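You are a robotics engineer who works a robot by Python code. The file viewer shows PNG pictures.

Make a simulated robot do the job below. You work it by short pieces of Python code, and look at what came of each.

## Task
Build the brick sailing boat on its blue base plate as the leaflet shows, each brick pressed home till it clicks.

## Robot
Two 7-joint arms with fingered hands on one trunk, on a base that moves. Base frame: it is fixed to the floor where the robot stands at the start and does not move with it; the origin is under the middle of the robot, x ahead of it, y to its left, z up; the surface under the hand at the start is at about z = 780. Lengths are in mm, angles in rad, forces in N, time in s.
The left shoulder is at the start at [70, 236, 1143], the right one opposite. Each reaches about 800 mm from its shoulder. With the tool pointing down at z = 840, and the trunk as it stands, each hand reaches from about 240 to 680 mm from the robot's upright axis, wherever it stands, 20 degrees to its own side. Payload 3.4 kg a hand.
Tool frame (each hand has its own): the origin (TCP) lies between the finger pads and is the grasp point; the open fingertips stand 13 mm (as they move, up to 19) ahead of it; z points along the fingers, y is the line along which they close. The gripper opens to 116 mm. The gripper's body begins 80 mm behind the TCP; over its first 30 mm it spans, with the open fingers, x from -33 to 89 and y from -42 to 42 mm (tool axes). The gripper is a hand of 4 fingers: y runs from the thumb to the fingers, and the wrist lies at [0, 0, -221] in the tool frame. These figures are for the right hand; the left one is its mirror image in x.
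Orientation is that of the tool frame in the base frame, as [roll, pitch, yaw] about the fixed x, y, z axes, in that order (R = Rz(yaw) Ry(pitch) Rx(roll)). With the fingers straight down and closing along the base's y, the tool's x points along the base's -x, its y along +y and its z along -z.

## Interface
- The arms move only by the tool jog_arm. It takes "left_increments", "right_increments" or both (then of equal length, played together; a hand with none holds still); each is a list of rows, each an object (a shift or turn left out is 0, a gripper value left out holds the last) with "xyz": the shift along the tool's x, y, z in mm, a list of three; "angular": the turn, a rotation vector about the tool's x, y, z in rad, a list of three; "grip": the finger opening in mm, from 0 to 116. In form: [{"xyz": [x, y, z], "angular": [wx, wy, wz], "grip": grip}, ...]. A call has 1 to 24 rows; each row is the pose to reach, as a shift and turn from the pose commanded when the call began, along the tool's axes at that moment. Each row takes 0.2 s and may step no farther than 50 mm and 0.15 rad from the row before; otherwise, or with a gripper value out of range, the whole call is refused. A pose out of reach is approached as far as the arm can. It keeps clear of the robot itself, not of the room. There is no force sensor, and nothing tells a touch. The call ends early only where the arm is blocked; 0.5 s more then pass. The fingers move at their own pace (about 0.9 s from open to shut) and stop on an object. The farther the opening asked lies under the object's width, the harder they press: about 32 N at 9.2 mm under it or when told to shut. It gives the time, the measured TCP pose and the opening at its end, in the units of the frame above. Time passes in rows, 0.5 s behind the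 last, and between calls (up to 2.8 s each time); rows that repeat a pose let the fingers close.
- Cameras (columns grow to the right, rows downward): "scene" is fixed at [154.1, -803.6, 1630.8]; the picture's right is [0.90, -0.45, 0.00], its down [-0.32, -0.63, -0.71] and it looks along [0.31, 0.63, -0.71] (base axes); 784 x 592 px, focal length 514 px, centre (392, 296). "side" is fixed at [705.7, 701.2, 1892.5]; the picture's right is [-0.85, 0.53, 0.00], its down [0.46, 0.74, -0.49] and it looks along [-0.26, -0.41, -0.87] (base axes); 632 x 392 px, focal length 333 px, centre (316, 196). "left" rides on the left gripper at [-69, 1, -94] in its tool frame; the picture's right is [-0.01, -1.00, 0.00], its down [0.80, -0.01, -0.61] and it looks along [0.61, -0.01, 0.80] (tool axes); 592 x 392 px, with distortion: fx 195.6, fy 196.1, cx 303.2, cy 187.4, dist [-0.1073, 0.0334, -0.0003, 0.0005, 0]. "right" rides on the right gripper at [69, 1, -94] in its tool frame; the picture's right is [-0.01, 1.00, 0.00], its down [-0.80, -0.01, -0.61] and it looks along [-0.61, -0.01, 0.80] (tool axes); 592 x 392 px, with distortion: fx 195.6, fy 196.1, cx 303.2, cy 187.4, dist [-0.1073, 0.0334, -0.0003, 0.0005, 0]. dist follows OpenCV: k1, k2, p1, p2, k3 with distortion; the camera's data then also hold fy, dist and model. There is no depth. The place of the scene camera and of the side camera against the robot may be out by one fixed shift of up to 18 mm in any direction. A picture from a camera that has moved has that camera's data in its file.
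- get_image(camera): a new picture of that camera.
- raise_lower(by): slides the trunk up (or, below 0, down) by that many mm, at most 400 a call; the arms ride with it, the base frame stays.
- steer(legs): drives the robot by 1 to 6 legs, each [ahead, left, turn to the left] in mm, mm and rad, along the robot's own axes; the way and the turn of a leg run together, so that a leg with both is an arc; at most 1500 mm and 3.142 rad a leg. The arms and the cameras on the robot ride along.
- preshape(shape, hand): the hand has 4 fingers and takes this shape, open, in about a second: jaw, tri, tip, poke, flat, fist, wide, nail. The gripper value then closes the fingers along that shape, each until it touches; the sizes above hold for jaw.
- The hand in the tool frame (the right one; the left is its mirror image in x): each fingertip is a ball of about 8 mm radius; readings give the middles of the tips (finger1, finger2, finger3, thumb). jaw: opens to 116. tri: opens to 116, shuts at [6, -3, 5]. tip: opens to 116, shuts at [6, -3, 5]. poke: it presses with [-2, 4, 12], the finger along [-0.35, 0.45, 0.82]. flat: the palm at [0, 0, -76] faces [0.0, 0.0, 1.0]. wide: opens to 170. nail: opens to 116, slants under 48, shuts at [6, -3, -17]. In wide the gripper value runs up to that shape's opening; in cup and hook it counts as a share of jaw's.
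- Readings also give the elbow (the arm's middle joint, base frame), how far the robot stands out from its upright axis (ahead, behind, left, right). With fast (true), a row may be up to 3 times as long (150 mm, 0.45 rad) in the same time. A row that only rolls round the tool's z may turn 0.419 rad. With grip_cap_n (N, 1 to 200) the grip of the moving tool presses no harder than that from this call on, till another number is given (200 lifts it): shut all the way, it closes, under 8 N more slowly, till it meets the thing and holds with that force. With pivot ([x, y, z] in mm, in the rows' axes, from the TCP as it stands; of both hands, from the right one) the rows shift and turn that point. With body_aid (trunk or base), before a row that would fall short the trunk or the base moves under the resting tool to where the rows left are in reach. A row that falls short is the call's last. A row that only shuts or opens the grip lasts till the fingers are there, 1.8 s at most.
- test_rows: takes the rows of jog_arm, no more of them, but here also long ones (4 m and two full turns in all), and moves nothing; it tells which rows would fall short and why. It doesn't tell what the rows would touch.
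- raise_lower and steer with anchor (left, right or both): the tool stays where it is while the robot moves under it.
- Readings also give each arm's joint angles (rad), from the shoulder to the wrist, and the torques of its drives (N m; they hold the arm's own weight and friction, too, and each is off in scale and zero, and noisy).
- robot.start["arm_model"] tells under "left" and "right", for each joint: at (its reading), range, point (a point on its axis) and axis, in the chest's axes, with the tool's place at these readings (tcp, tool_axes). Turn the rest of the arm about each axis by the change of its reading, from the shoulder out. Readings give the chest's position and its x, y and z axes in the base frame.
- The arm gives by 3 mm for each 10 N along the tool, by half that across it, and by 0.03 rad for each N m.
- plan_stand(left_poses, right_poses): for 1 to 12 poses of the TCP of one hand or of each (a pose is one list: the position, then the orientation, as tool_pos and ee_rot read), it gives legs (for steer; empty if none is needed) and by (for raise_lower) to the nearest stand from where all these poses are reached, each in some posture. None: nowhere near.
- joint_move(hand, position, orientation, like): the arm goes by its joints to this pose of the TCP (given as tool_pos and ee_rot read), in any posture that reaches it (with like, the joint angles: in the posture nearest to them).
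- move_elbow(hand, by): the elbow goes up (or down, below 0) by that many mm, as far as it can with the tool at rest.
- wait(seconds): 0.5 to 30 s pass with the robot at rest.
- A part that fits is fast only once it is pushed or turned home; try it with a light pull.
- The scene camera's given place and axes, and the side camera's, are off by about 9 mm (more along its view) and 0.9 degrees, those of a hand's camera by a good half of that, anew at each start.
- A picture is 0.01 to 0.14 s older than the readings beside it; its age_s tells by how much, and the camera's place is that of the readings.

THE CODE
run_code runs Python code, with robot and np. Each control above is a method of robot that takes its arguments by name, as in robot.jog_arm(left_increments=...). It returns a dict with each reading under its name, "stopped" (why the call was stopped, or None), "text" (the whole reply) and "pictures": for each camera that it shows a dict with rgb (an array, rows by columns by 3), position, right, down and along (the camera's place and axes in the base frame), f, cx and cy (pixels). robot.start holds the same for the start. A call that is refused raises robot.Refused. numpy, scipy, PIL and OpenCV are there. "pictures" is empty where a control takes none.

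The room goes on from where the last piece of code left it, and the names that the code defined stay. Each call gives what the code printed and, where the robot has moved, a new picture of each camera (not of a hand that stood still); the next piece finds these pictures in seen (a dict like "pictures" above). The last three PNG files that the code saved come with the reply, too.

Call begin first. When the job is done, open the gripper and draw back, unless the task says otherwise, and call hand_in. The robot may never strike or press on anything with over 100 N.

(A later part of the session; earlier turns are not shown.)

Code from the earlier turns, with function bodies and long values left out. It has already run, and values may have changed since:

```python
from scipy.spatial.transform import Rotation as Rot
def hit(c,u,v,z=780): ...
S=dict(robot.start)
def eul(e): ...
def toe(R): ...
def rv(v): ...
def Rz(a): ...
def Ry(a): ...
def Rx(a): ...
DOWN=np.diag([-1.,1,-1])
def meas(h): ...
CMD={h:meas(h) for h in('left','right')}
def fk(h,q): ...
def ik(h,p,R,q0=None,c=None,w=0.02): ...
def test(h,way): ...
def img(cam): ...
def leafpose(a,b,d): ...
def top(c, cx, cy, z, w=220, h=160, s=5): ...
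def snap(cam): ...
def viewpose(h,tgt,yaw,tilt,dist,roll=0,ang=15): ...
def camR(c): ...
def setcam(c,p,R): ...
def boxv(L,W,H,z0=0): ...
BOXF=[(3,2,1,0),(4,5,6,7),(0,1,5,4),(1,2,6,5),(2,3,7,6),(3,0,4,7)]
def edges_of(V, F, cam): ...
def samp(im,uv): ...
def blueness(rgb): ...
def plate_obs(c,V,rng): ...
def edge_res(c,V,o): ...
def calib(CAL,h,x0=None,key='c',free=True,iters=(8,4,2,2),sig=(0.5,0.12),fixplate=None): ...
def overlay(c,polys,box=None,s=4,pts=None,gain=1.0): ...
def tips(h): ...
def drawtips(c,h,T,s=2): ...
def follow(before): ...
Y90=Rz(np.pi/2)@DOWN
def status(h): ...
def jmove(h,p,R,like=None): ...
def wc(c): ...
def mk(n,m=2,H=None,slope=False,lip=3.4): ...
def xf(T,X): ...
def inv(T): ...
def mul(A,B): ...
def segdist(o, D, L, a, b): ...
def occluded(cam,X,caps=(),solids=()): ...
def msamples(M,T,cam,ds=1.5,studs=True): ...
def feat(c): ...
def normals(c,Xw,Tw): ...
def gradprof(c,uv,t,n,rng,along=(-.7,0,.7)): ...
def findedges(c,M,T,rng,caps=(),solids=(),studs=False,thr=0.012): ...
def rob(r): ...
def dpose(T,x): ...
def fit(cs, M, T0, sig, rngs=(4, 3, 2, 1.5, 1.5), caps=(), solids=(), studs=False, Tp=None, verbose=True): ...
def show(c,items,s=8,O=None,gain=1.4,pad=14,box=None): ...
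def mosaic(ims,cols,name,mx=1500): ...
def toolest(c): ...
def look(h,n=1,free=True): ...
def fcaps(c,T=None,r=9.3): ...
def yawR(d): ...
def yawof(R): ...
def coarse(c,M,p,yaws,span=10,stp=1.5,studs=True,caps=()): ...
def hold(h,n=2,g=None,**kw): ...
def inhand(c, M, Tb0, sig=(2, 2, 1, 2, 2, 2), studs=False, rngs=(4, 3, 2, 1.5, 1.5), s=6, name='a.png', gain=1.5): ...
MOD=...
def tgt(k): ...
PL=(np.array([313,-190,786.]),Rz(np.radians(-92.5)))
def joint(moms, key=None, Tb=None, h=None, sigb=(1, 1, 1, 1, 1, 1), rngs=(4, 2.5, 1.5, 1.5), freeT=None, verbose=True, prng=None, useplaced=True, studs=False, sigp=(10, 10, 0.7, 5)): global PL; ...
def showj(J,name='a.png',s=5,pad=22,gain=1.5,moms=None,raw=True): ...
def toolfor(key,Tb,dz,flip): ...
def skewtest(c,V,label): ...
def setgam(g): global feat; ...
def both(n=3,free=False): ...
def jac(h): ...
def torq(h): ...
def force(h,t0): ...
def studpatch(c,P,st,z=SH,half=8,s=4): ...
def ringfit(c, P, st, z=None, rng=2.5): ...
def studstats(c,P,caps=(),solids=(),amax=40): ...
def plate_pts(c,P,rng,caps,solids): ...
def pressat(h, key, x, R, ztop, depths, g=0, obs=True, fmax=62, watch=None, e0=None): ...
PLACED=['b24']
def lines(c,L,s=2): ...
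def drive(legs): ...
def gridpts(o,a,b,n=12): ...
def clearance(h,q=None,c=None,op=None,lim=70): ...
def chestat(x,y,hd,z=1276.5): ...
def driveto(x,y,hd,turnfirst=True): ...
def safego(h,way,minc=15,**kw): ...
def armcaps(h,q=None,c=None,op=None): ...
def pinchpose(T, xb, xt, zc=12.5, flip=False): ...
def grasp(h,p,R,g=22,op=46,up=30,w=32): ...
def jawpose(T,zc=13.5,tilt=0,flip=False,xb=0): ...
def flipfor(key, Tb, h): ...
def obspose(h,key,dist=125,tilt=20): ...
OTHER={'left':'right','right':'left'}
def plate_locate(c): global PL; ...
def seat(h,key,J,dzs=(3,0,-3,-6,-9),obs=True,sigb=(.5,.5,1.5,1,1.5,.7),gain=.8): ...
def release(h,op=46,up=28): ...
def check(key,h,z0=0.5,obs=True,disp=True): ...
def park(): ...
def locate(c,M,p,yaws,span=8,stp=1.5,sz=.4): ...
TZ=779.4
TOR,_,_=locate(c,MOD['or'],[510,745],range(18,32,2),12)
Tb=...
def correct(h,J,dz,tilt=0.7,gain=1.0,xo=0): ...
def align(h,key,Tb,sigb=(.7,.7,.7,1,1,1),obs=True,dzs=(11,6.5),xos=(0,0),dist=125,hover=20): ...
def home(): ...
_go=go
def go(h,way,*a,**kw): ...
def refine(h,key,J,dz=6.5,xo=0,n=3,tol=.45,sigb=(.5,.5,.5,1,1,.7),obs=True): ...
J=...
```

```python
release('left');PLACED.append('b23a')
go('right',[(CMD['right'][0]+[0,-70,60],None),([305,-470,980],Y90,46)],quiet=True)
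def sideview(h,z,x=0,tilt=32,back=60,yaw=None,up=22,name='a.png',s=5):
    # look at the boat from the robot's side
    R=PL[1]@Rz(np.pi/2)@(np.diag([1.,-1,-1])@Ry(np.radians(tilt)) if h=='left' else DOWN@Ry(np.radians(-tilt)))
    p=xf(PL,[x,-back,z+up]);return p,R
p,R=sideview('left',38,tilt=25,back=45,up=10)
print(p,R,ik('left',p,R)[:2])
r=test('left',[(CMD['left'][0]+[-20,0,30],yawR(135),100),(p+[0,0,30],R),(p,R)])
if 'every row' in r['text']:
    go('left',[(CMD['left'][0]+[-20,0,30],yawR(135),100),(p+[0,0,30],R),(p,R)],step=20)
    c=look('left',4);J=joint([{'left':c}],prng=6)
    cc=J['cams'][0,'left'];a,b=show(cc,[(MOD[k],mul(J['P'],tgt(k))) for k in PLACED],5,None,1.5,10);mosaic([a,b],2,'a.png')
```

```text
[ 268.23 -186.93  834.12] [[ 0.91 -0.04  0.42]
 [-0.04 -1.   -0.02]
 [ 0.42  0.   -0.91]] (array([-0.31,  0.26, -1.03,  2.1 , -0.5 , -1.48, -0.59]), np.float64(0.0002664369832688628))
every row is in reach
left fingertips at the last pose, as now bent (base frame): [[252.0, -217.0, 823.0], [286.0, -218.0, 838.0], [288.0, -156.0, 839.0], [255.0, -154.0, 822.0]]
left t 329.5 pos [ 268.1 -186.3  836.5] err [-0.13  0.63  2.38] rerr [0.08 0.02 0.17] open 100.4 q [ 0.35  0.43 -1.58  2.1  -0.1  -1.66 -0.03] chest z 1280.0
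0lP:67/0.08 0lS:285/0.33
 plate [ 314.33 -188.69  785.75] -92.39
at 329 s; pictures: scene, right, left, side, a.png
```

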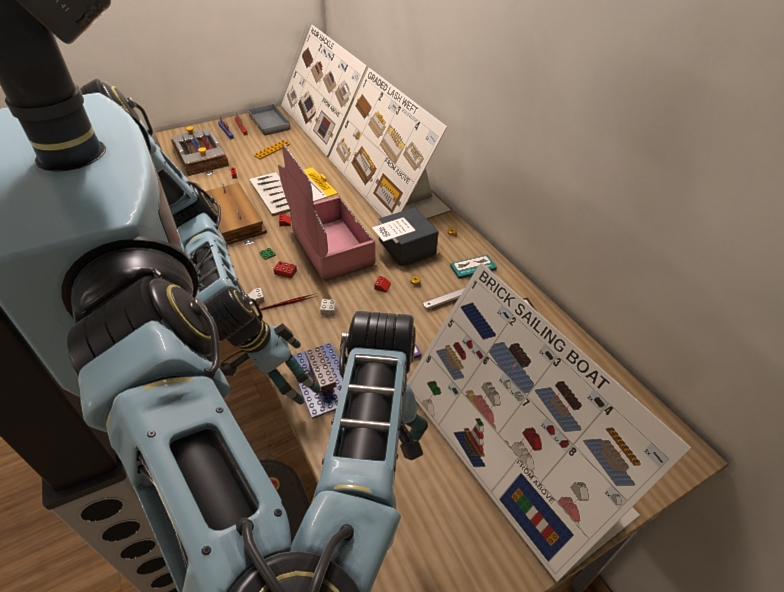

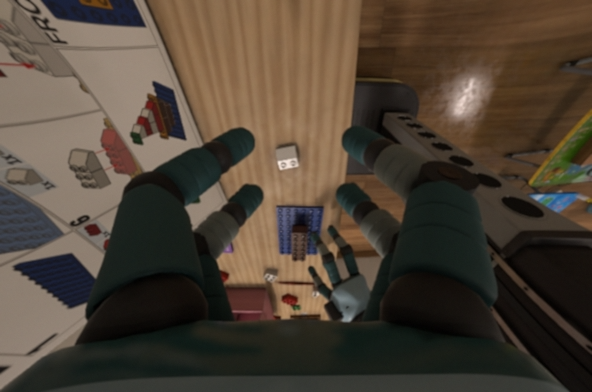

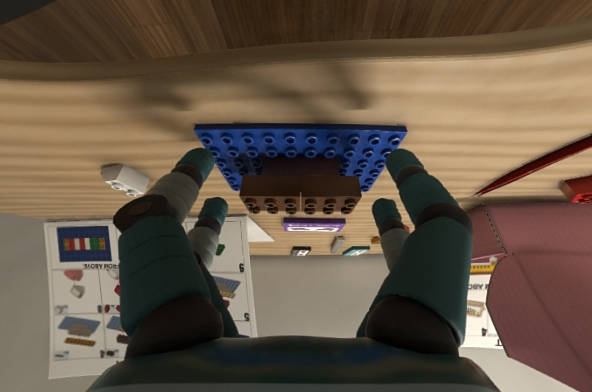

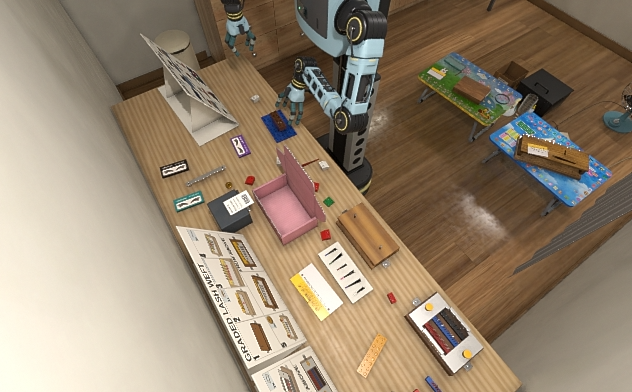

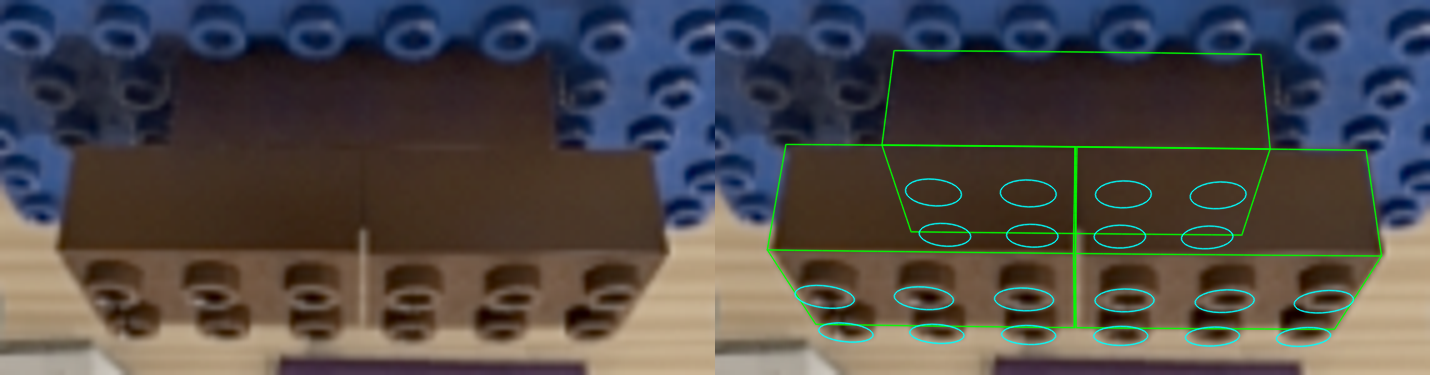

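```python
def park():
    bx,by,_=S['robot x, y, heading'];pr=CMD['right'][0];pl=CMD['left'][0]
    if np.linalg.norm(pr-[bx+285,by-290,990])>40:
        go('right',[(np.r_[pr[0],pr[1]-30,max(pr[2]+40,min(pr[2]+120,980))],None),([bx+285,by-290,990],Y90,46)],quiet=True)
    go('left',[(np.r_[pl[0],pl[1]+20,max(pl[2]+10,970)],None),([bx+285,by+110,1000],Y90,46)],quiet=True)
    print('parked',clearance('left'),clearance('right'),S['left_elbow'],S['right_elbow'],S['stands out'],S['left_joint angles'])
def home():
    bx,by,_=S['robot x, y, heading'];pl=CMD['left'][0]
    ok=safego('left',[(np.r_[pl[:2],930],CMD['left'][1]),([bx+340,by+300,990],yawR(135)),([bx+300,by+260,1000],yawR(120))])
    ok=ok and safego('left',[([bx+285,by+100,1000],yawR(100))])
    if ok: driveto(20,-190,0)
    return ok
go('left',[(CMD['left'][0]+[-10,0,40],None),([290,-170,930],yawR(140),46)],quiet=True)
park();driveto(30,330,0)
MO=MOD['or'];p,R=jawpose(TOR,8.2)
if safego('left',[([370,540,990],yawR(140)),([450,700,900],R),(p+[0,0,50],R,50)]):
    c=look('left',2);T,O,qq=locate(c,MO,TOR[0],yawof(TOR[1])+np.arange(-2,3,1),4,1);print(qq);mosaic(show(c,[(MO,T)],4,O,1.0),2,'a.png')
```

```text
parked {} {} [279.1, 213.3, 1191.4] [122.4, -707.1, 1255.1] [354.0, 263.0, 482.0, 574.0] [1.105, 0.82, -1.389, 2.45, 1.239, -1.7, -1.557]
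base [30.9, 333.9, 0.003] chest [31.1, 330.9, 1279.5] [354.0, 263.0, 481.0, 574.0]
left t 345.7 pos [511.6 742.  843.2] err [ 1.67 -1.84  1.09] rerr [ 0.12  0.24 -0.26] open 50.0 q [ 0.89  1.02 -1.27  1.29  1.31 -1.2  -0.91] chest z 1281.5
  clear {} elbow [233.2, 788.5, 1180.0]
 fit p [508.79 743.82 778.78] rpy [-0.   -0.02 23.01] n 229 inl 214 med 0.14 sd [0.07 0.05 0.21 0.1  0.09 0.06]
0.9344978165938864
at 346 s; pictures: scene, right, left, side, a.png
```

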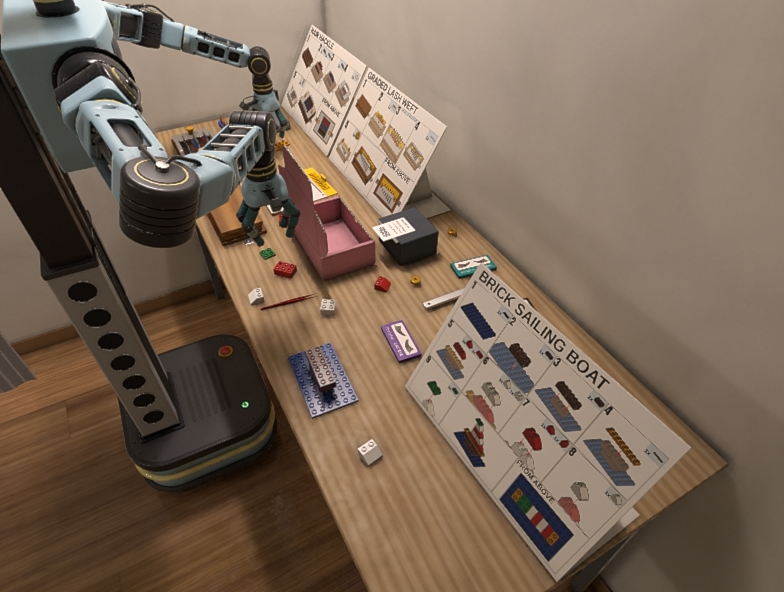

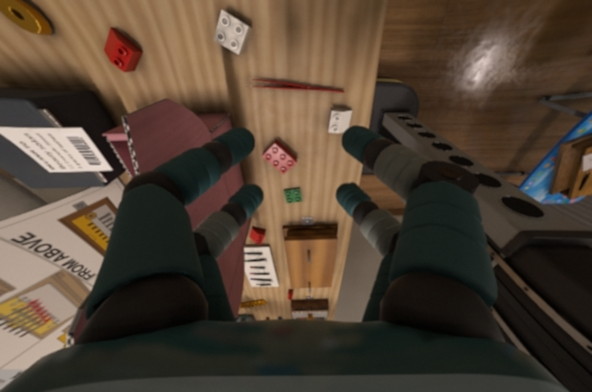

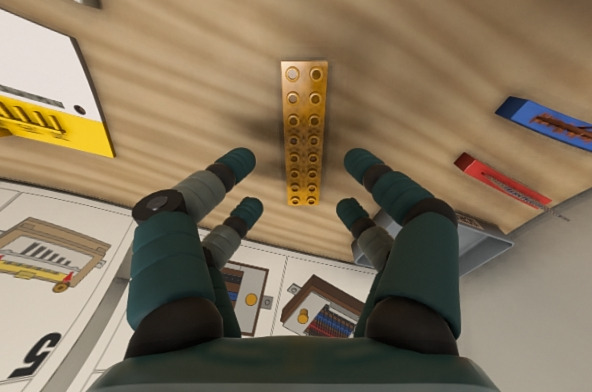

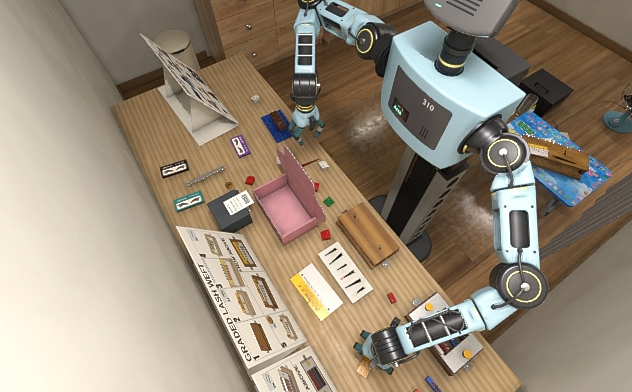

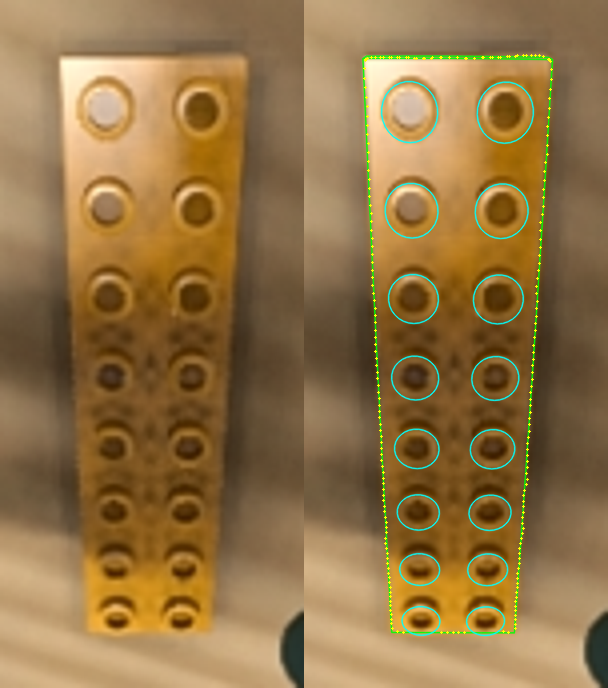

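```python
def lowgrasp(h,p,R,g=24,op=44,up=25):
    go(h,[(p+[0,0,15],R,op)],quiet=True,step=12);look(h);go(h,[(p+[0,0,4],R)],step=4,quiet=True);t0=torq(h)
    for dz in (1.5,0,-1.2,-2.4):
        go(h,[(p+[0,0,dz],R)],step=2,quiet=True);F=force(h,t0);print(dz,meas(h)[0][2]-p[2],F)
        if F[2]>3: break
    go(h,[(None,None,36)],quiet=True);go(h,[(None,None,g)]*3);print(tips(h).tolist(),force(h,t0))
    go(h,[(p+[0,0,8],R)],step=2,quiet=True);go(h,[(p+[0,0,up],R)],step=6,quiet=True)
    return look(h,3)
p,R=jawpose(T,8.3)
c1=lowgrasp('left',p,R)
Tb=inhand(c1,MO,mul(inv((p,R)),T),sig=(2,2,2,1.5,1.5,2),s=3,gain=1.0)
```

```text
1.5 2.2154949439348 [0.88 0.66 2.13]
0 1.2154949439348002 [-0.81  1.34  5.2 ]
left t 351.4 pos [509.1 745.4 791.6] err [0.32 1.58 0.02] rerr [0.1  0.   0.37] open 18.4 q [ 0.82  0.92 -1.27  1.13  1.3  -1.09 -0.96] chest z 1282.0
[[-18.9, 12.5, 2.2], [18.4, 10.2, 3.1], [19.1, -11.6, 3.7], [-18.4, -14.9, 3.3]] [1.03 0.75 0.51]
 fit p [ -0.44  -0.47 -13.53] rpy [  -0.05   -1.93 -179.  ] n 71 inl 41 med 0.4 sd [0.18 0.19 0.84 1.11 0.73 0.39]
at 354 s; pictures: scene, left, side, a.png
```

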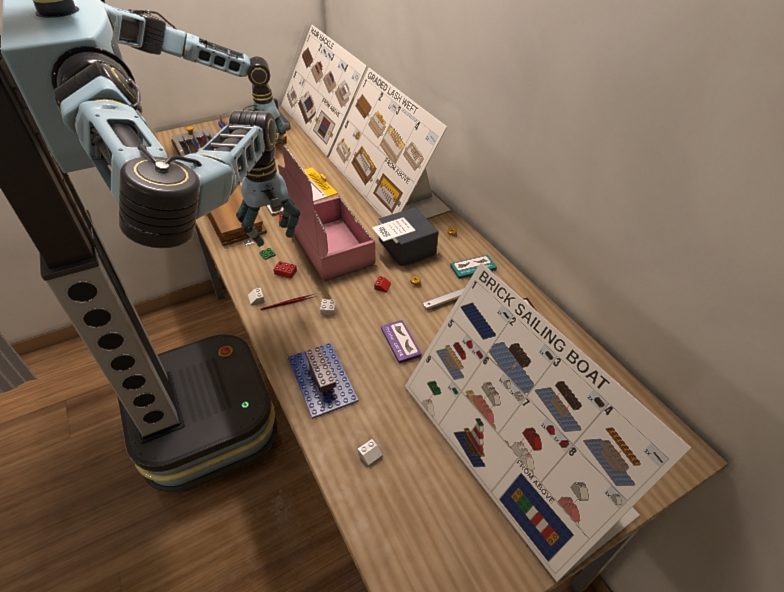

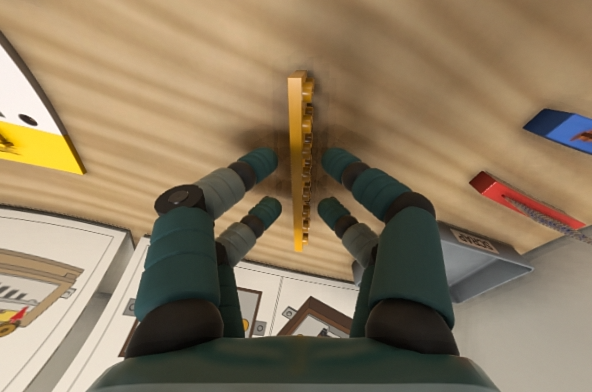

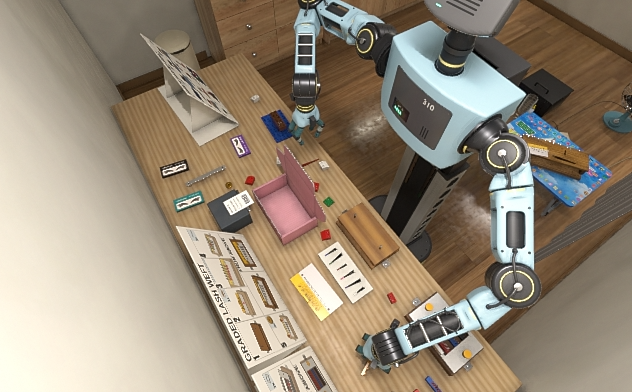

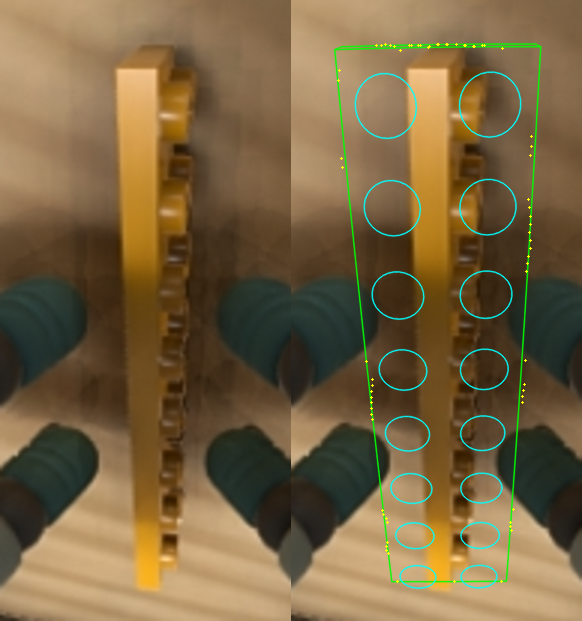

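```python
go('left',[(None,None,60),(None,None,100),(None,None,100)],quiet=True)
c=look('left',2)
Ts=(T[0]+[0,0,15.85],T[1]@Rx(-np.pi/2))   # studs toward the brick's +y, picture right
print('tool y',R[:,1],'stud dir',Ts[1][:,2],'pic right',c['right'])
Ts=(Ts[0]-Ts[1][:,2]*5,Ts[1])
Ts,O=fit(c,MO,Ts,[5,5,.5,.3,.3,3],rngs=(6,4,2,1.5),caps=fcaps(c))
mosaic(show(c,[(MO,Ts)],3,O[0],1.0),2,'a.png')
```

```text
tool y [ 0.39 -0.92  0.  ] stud dir [-0.39  0.92 -0.  ] pic right [-0.4   0.92 -0.  ]
 fit p [510.04 740.89 794.64] rpy [-90.07  -0.01  23.57] n 210 inl 155 med 0.15 sd [0.26 0.12 0.5  0.15 0.28 0.05]
at 355 s; pictures: scene, left, side, a.png
```

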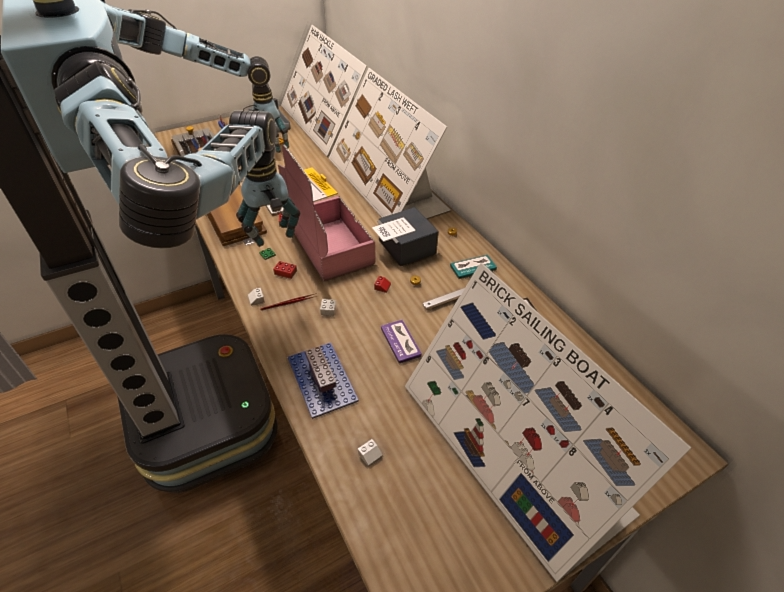

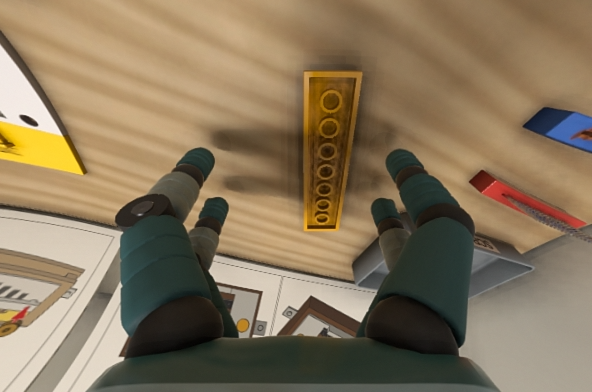

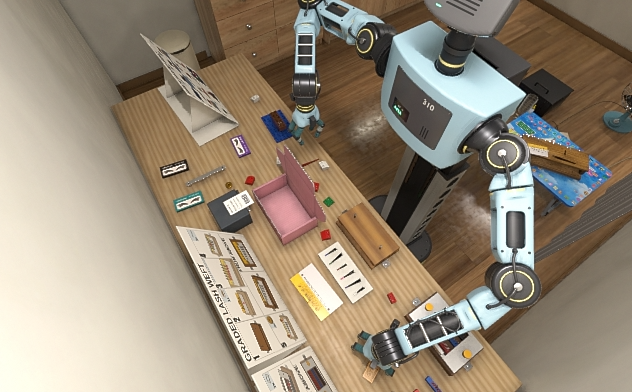

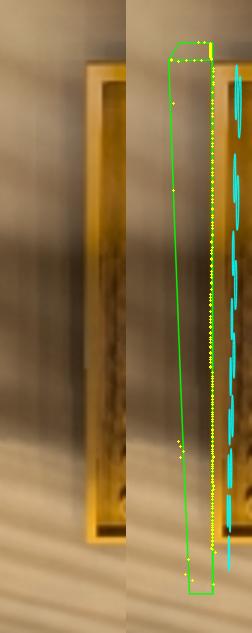

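```python
MU=dict(V=boxv(127.7,31.7,6.4,4.3),F=BOXF,studs=np.zeros((0,3)),H=10.7)
p0=hit(c,327,168,TZ+10);print(p0)
T=coarse(c,MU,[p0[0],p0[1],TZ],np.arange(18,30,1.),14,1,studs=False,caps=fcaps(c));TU,O=fit(c,MU,T,[5,5,1,.1,.1,5],rngs=(2,1.5,1.5),caps=fcaps(c))
mosaic(show(c,[(MU,TU)],3,O[0],1.0),2,'a.png')
def frame(z,x): z=np.array(z,float);x=np.array(x,float);return np.c_[x,np.cross(z,x),z]
cst=chestat(-40,-400,0);H=np.array([370,-400,960.])
for h,z in(('left',[0,-1,0]),('right',[0,1,0])):
    for x in([1,0,0],[-1,0,0],[0,0,1],[0,0,-1]):
        R=frame(z,x);q=np.array([1.0,1.0,-1.3,2.0,1.1,-1.4,-1.9]) if h=='left' else np.array([.8,1.1,-1.3,2.0,-2.1,1.4,1.1])
        q=ik(h,H,Y90,q,cst)[0];d=Rot.from_matrix(Y90.T@R).as_rotvec();em=0
        for s_ in np.linspace(0,1,7)[1:]:
            q,e,m=ik(h,H,Y90@rv(d*s_),q,cst,w=.01);em=max(em,e)
        print(h,x,q,round(em,2),round(m,2),clearance(h,q,cst,40),(cst[0]+fk(h,q)[2][3]).round())
```

```text
[500.7  761.71 789.4 ]
 fit p [503.96 762.51 779.48] rpy [-0.   -0.04 23.53] n 241 inl 202 med 0.12 sd [0.07 0.06 0.15 0.1  0.09 0.05]
left [1, 0, 0] [ 0.1   0.31 -0.37  1.48  1.93 -1.25 -1.68] 0.0 0.71 {} [  83.  -92. 1018.]
left [-1, 0, 0] [ 0.25  0.54 -0.7   1.48 -0.86  1.04 -1.81] 0.0 0.94 {} [ 112.  -42. 1046.]
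left [0, 0, 1] [ 0.02  0.08 -0.11  1.6   1.57 -1.45 -3.  ] 2.64 0.0 {} [  63. -147. 1005.]
left [0, 0, -1] [ 1.25  0.65 -2.2   1.48 -2.52 -0.94 -1.13] 0.0 0.34 {} [ 245.  -19. 1188.]
right [1, 0, 0] [ 0.25  0.53 -0.7   1.48 -0.87  1.04 -1.81] 0.0 0.93 {} [ 112. -760. 1044.]
right [-1, 0, 0] [ 0.46  0.68 -1.05  1.48 -0.51  0.9   1.14] 0.0 1.03 {} [ 145. -789. 1078.]
right [0, 0, 1] [ 0.93  0.74 -1.73  1.48  0.15  0.84  2.29] 0.0 0.71 {} [ 204. -802. 1141.]
right [0, 0, -1] [ 0.43  0.66 -1.01  1.48 -0.56  0.92 -0.4 ] 0.0 1.03 {} [ 140. -787. 1073.]
at 355 s; pictures: a.png
```

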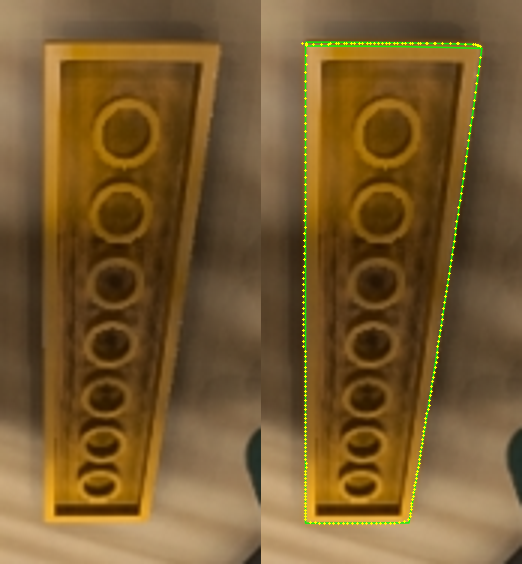

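```python
print('tray',hit(c,355,262,TZ),hit(c,400,232,TZ))
p,R=jawpose(TU,8.6,xb=35)
go('left',[(p+[0,0,35],R,46)],step=10,quiet=True);hold('left',2,46)
c=look('left',2);TU,O=fit(c,MU,TU,[2,2,1,.1,.1,2],rngs=(3,2,1.5),caps=fcaps(c))
p,R=jawpose(TU,8.6,xb=35)
def softgrasp(h,p,R,cap=7,g=20,op=42,touch=2.5):
    go(h,[(p+[0,0,14],R,op)],quiet=True,step=10);look(h);go(h,[(p+[0,0,4],R)],step=4,quiet=True);t0=torq(h)
    for dz in (2,1,0,-1,-2):
        go(h,[(p+[0,0,dz],R)],step=2,quiet=True);F=force(h,t0);print(dz,round(meas(h)[0][2]-p[2],1),F)
        if F[2]>touch: break
    go(h,[(None,None,38)],quiet=True,grip_cap_n=cap);go(h,[(None,None,g)]*4,quiet=True);print('open',S[h+'_opening'],tips(h).tolist(),force(h,t0))
    return look(h,2,False)
c0=softgrasp('left',p,R)
if S['left_opening']>27:
    go('left',[(p+[0,0,8],R)],step=2,quiet=True);go('left',[(p+[0,0,16],R)],step=4);c1=look('left',3)
    Tb=inhand(c1,MU,mul(inv((p,R)),TU),sig=(2,2,2,1.5,1.5,2),s=3,gain=1.0)
```

```text
tray [608.12 857.34 779.4 ] [543.26 870.61 779.4 ]
 fit p [502.95 762.5  779.02] rpy [ 0.   -0.08 23.53] n 183 inl 183 med 0.1 sd [0.24 0.11 0.23 0.1  0.1  0.05]
2 2.0 [-0.04 -0.15  0.56]
1 1.7 [0.52 0.48 1.14]
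0 1.6 [0.68 0.41 2.24]
-1 1.5 [0.74 1.54 8.35]
open 31.4 [[-18.3, 20.6, 4.9], [18.1, 21.8, 4.0], [18.4, -22.5, 4.3], [-18.5, -21.7, 4.2]] [0.14 1.4  5.22]
left t 366.5 pos [534.4 779.1 809.1] err [-0.62  2.64  0.93] rerr [-0.02 -0.05  0.31] open 30.6 q [ 0.87  0.85 -1.21  0.91  1.33 -1.15 -1.13] chest z 1280.7
 fit p [ 35.15  -0.51 -13.44] rpy [ -0.41  -0.67 179.16] n 129 inl 126 med 0.08 sd [0.46 0.1  0.18 0.64 0.32 0.06]
at 366 s; pictures: scene, left, side, a.png
```

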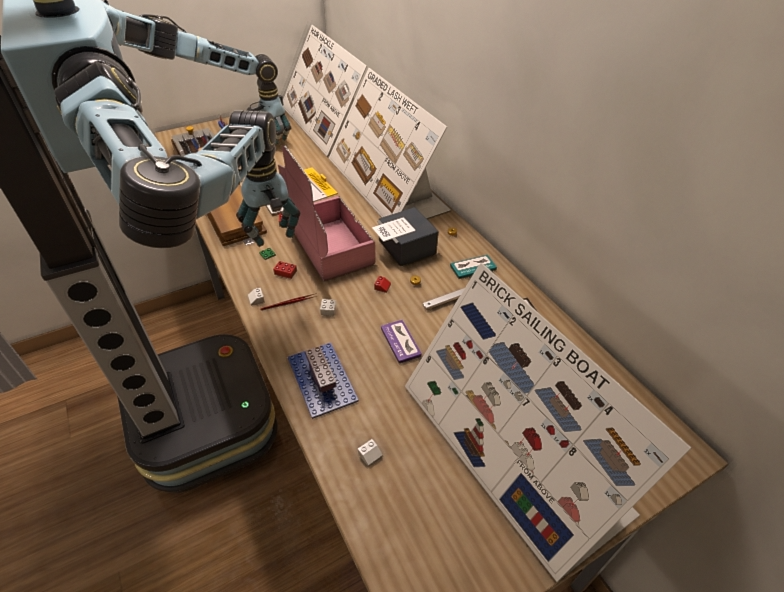

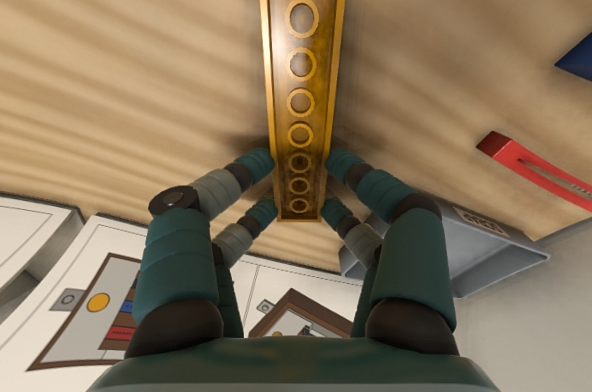

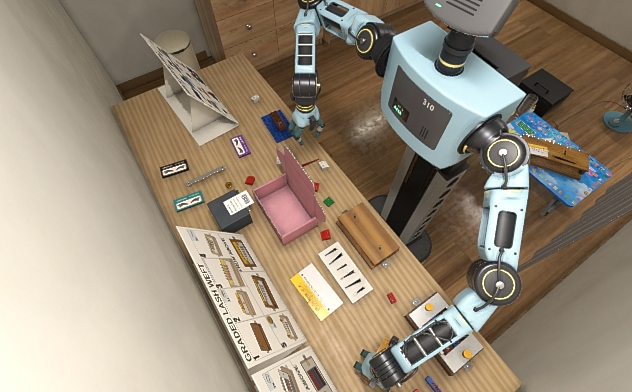

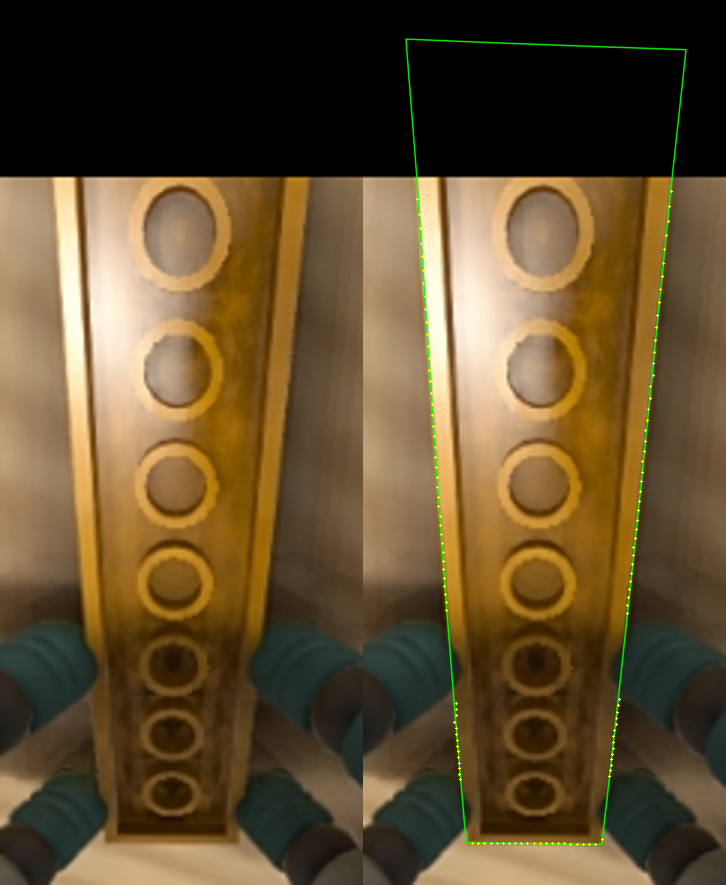

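```python
TbL=Tb
ok=safego('left',[([520,750,900],R),([400,620,980],yawR(185)),([345,500,1000],yawR(175))],step=20,astep=.08)
c=look('left',2);inhand(c,MU,TbL,sig=(2,2,2,1.5,1.5,2),name=None)
print([clearance('left',c=chestat(10,y,0)) for y in (100,0,-100)])
if ok:
    driveto(-10,300,0);driveto(-40,-400,0)
    c=look('left',2);inhand(c,MU,TbL,sig=(2,2,2,1.5,1.5,2),name=None);status('left');status('right')
```

```text
left t 372.5 pos [ 344.8  499.9 1000.9] err [-0.2 -0.1  0.9] rerr [0.27 0.09 0.07] open 30.7 q [ 1.01  1.02 -1.25  2.41  1.26 -1.68 -0.33] chest z 1281.9
  clear {} elbow [243.9, 788.3, 1200.4]
 fit p [ 36.17  -0.29 -14.15] rpy [ -0.65   0.29 179.41] n 126 inl 124 med 0.07 sd [0.45 0.11 0.18 0.73 0.32 0.06]
[{}, {('lid', 'fing'): 65}, {('lid', 'fing'): 65}]
base [-11.1, 298.6, 0.001] chest [-9.1, 297.1, 1282.5] [360.0, 263.0, 521.0, 574.0]
base [-37.9, -398.8, 0.005] chest [-37.0, -401.3, 1282.0] [359.0, 263.0, 521.0, 574.0]
 fit p [ 36.35  -0.29 -13.74] rpy [ -0.63   0.46 179.38] n 127 inl 124 med 0.08 sd [0.46 0.11 0.18 0.73 0.31 0.06]
left t 380.6 pos [ 276.1 -232.7 1000.3] err [0.14 0.1  0.1 ] rerr [-0.01 -0.02 -0.01] open 30.7 q [ 1.01  1.02 -1.25  2.41  1.26 -1.67 -0.33] chest z 1282.0
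right t 380.6 pos [ 252.  -670.6  981.8] err [0. 0. 0.] rerr [0. 0. 0.] open 45.6 q [ 0.41  1.5  -0.75  2.51 -1.88  1.43  1.  ] chest z 1282.0
at 381 s; pictures: scene, right, left, side
```

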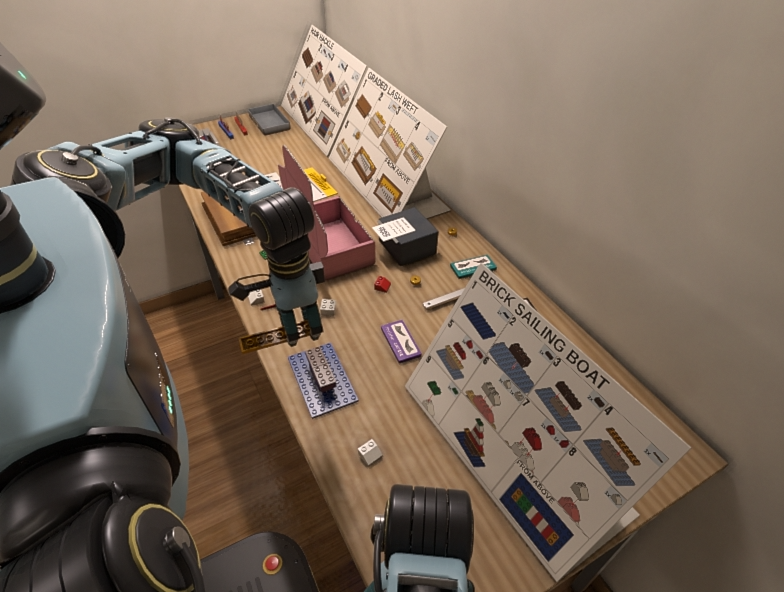

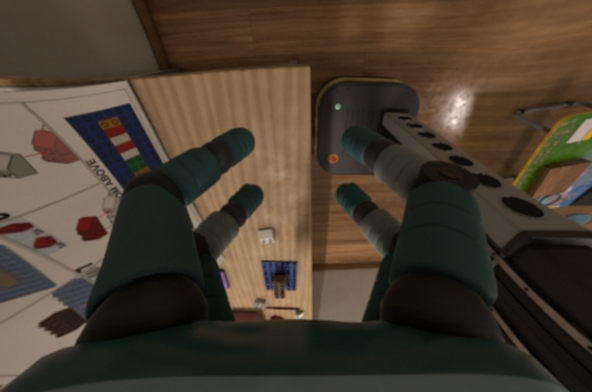

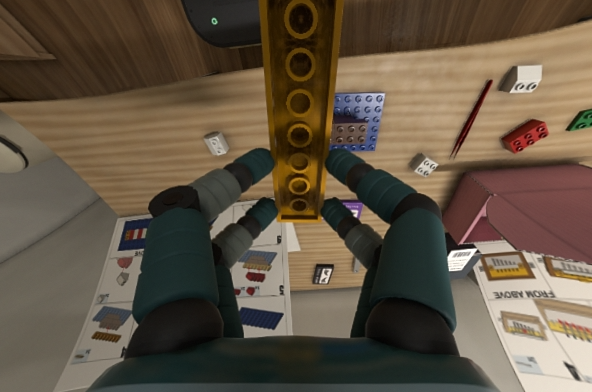

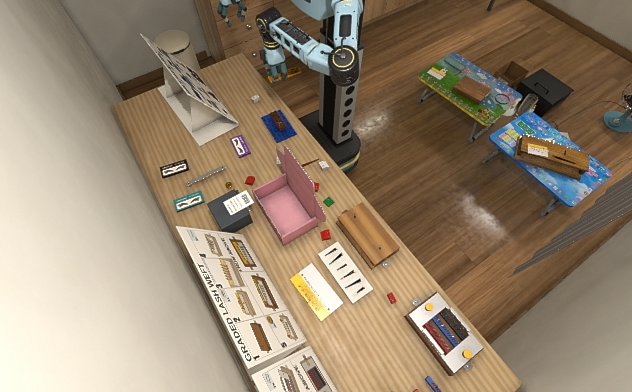

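```python
RL=frame([0,-1,0],[1,0,0]);RR=frame([0,1,0],[-1,0,0])
wl=[([380,-290,980],yawR(180)),([400,-370,960],Rx(-np.pi/4)@yawR(180)),([400,-400,945],RL)]
wr=[([330,-660,980],yawR(0),56),([338,-570,960],Rx(np.pi/4)@yawR(0)),([338,-500,945],RR)]
a=test('left',wl);b=test('right',wr)
if 'every row' in a['text'] and 'every row' in b['text']:
    safego('right',wr);safego('left',wl,step=15,astep=.07)
    m=both(free=True);TbL=inhand(m['left'],MU,TbL,sig=(2,2,2,1.5,1.5,2),name=None)
    W=mul(mul(m['left']['T'],TbL),(np.array([0,0,10.7]),Rx(np.pi)))
    W2,O=fit(m['right'],MO,W,[3,3,3,1,1,1],rngs=(5,3,2,1.5),caps=fcaps(m['right'])+fcaps(m['left']));print(W2[0]-W[0])
    mosaic(show(m['right'],[(MO,W2)],5,O[0],1.3),2,'a.png')
```

```text
every row is in reach
left fingertips at the last pose, as now bent (base frame): [[381.0, -402.0, 966.0], [419.0, -402.0, 967.0], [419.0, -402.0, 924.0], [382.0, -402.0, 923.0]]
every row is in reach
right fingertips at the last pose, as now bent (base frame): [[318.0, -495.0, 976.0], [356.0, -495.0, 976.0], [356.0, -495.0, 914.0], [318.0, -495.0, 914.0]]
right t 389.5 pos [ 336.3 -499.4  945.9] err [-1.7  0.6  0.9] rerr [ 0.1  -0.06 -0.15] open 55.5 q [ 0.01  0.65 -0.43  1.51 -0.85  1.27  1.25] chest z 1282.0
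  clear {} elbow [61.2, -792.2, 1060.3]
left t 397.8 pos [ 400.6 -397.1  944.6] err [ 0.6  2.9 -0.4] rerr [ 0.13 -0.11  0.17] open 30.5 q [ 0.34  0.45 -0.71  1.28  2.28 -1.12 -1.87] chest z 1282.1
  clear {} elbow [135.7, -61.4, 1048.5]
 fit p [ 36.25  -0.3  -14.53] rpy [ -0.38  -0.23 179.64] n 125 inl 102 med 0.13 sd [0.48 0.11 0.21 0.73 0.36 0.06]
 fit p [ 366.21 -400.34  946.11] rpy [89.46 -1.33  0.93] n 183 inl 116 med 0.38 sd [0.21 0.66 0.11 0.88 0.13 0.45]
[2.01 2.54 2.23]
at 398 s; pictures: scene, right, left, side, a.png
```

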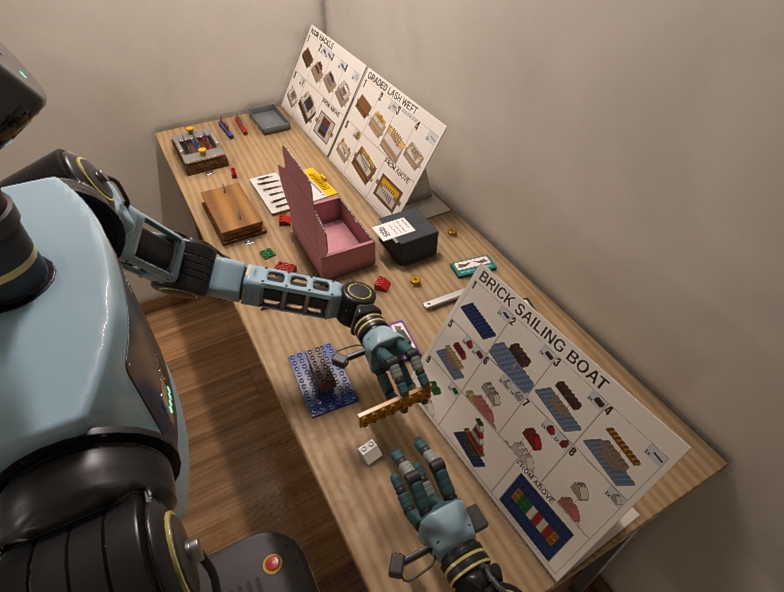

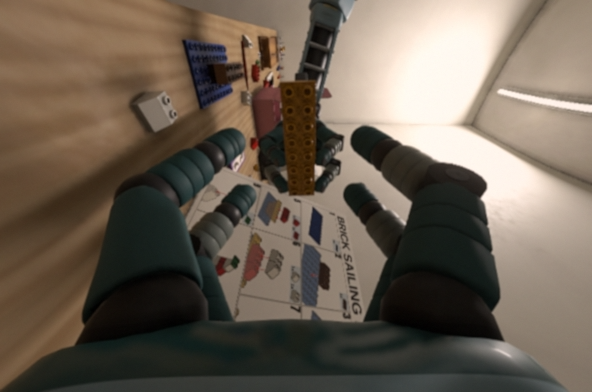

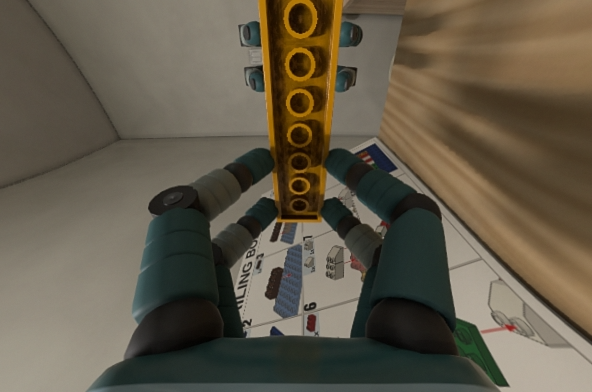

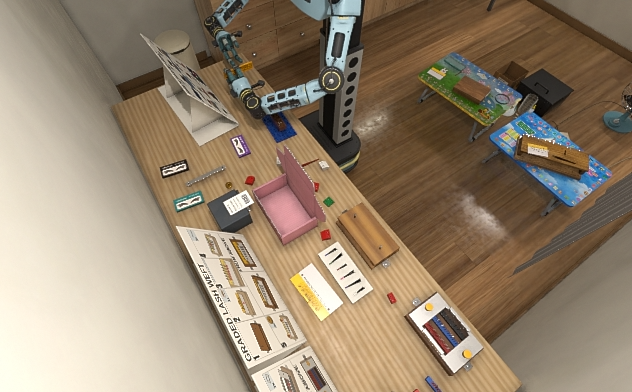

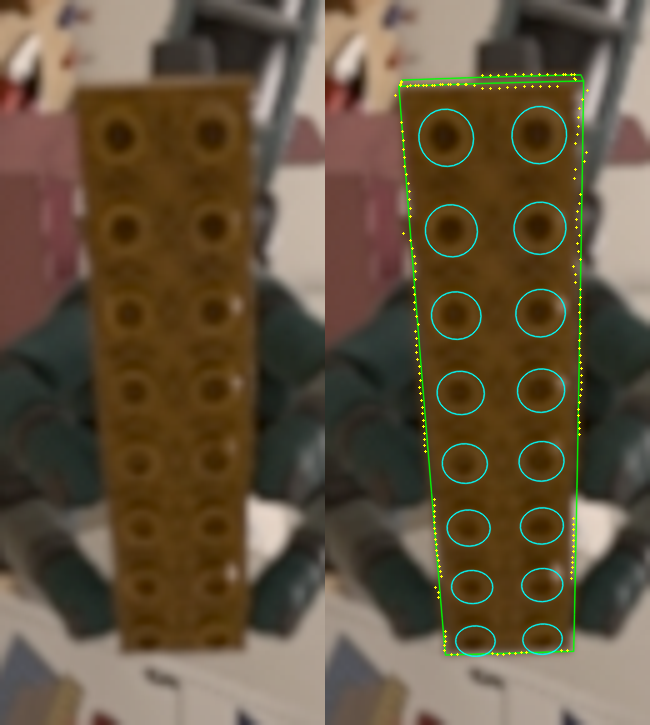

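```python
def refit(W):
    m=both(free=True);W2,O=fit(m['right'],MO,W,[2,2,2,.7,.7,.7],rngs=(4,2.5,1.5,1.5),caps=fcaps(m['right'])+fcaps(m['left']),studs=False)
    E=mul(inv(m['right']['T']),W2);print('  in right tool',E[0],np.degrees(toe(DOWN@E[1])));return m,W2,O
W=W2
for back in (45,18,0):
    p,R=jawpose(W,3.8,flip=True,xb=-27);go('right',[(p-R[:,2]*back,R,50)],step=8,quiet=True)
    m,W,O=refit(W)
Wl=mul(mul(m['left']['T'],TbL),(np.array([0,0,10.7]),Rx(np.pi)));print('by left',xf(inv(m['right']['T']),Wl[0]))
mosaic([show(m['right'],[(MO,W)],3,O[0],1.3,pad=35)[1],overlay(m['left'],[],[210,0,390,230],3,gain=1.3)],2,'a.png')
```

```text
fit p [ 365.73 -400.02  946.23] rpy [89.49 -1.44  1.05] n 180 inl 96 med 0.44 sd [0.16 0.39 0.09 0.66 0.1  0.29]
  in right tool [-25.51   1.04  53.78] [0.02 0.11 0.28]
 fit p [ 367.15 -399.9   945.41] rpy [89.5  -1.29  0.18] n 168 inl 111 med 0.38 sd [0.13 0.29 0.1  0.66 0.1  0.23]
  in right tool [-28.38  -1.14  27.33] [ 0.12 -0.8  -0.18]
 fit p [ 366.69 -400.02  944.79] rpy [89.6  -1.15 -0.05] n 175 inl 119 med 0.22 sd [0.1  0.2  0.08 0.6  0.08 0.17]
  in right tool [-26.87  -0.82   8.09] [ 0.24 -0.37 -0.24]
by left [-24.27  -1.71   5.42]
at 402 s; pictures: scene, right, side, a.png
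```

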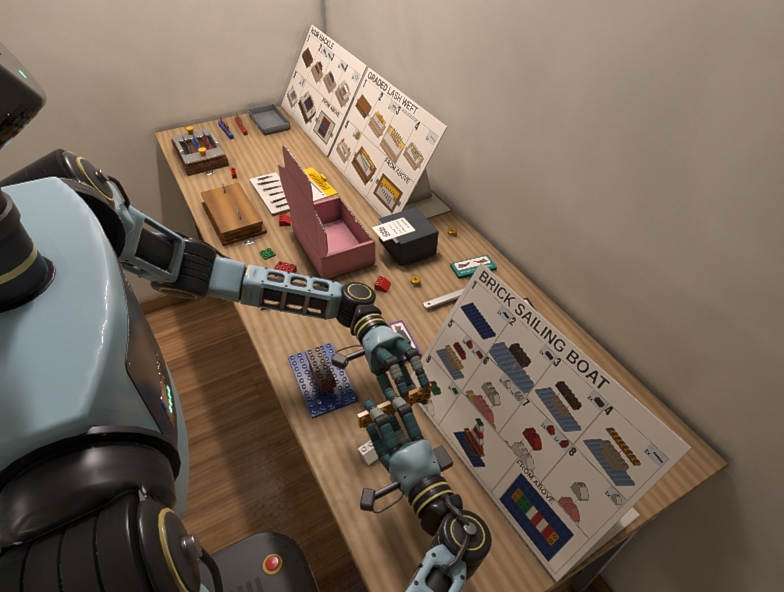

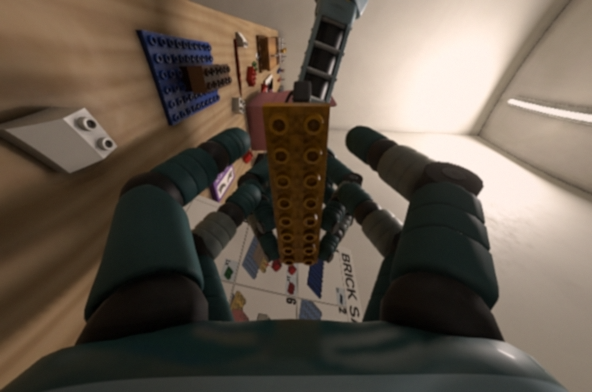

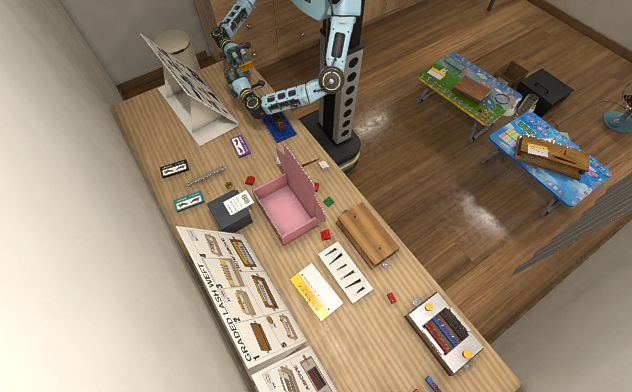

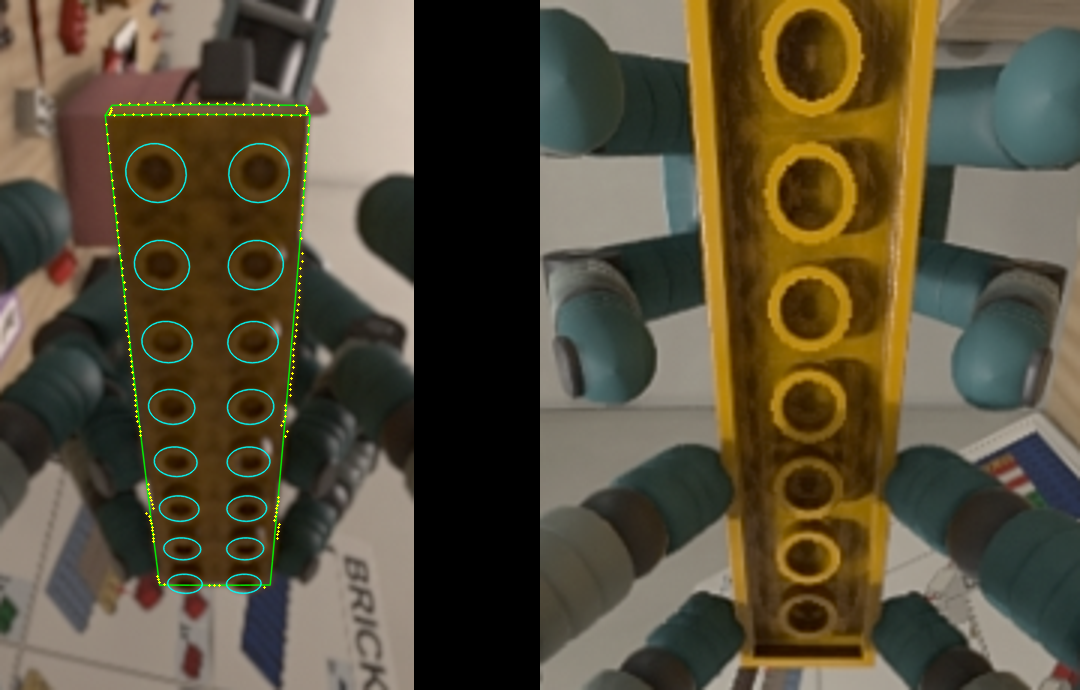

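```python
pr,Rr=CMD['right'];go('right',[(pr+Rr@[0,-.9,-1.5],Rr,40)],quiet=True);hold('right',2,40)
m,W,O=refit(W)
go('right',[(None,None,37)],quiet=True,grip_cap_n=7);go('right',[(None,None,20)]*4);print(tips('right').tolist(),S['left_opening'])
m,W,O=refit(W)
if 28<S['right_opening']<33:
    go('left',[(None,None,33),(None,None,37),(None,None,50)],quiet=True)
    go('left',[(CMD['left'][0]+[0,25,0],None)],step=6,quiet=True);go('left',[(CMD['left'][0]+[0,60,0],None)],quiet=True)
    m,W,O=refit(W);Tb=mul(inv(m['right']['T']),W)
mosaic(show(m['right'],[(MO,W)],3,O[0],1.3,pad=25),2,'a.png')
```

```text
fit p [ 366.47 -400.3   945.51] rpy [89.47 -1.31  0.06] n 177 inl 123 med 0.23 sd [0.1  0.2  0.08 0.6  0.07 0.16]
  in right tool [-27.72   0.65   8.87] [ 0.15 -0.28 -0.09]
right t 406.0 pos [ 338.1 -408.5  944.1] err [-1.31  1.05 -0.09] rerr [-0.07 -0.12  0.02] open 27.1 q [ 0.09  0.51 -0.58  1.54 -0.98  1.09  1.3 ] chest z 1282.1
[[19.0, 22.0, 5.3], [-18.7, 22.0, 5.2], [-18.9, -21.2, 5.0], [19.6, -20.9, 3.7]] 30.5
 fit p [ 366.25 -400.4   945.53] rpy [89.48 -1.24  0.35] n 135 inl 92 med 0.29 sd [0.13 0.26 0.08 0.6  0.08 0.19]
  in right tool [-27.7    0.58   8.62] [ 0.17  0.   -0.16]
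at 406 s; pictures: scene, right, side, a.png
```

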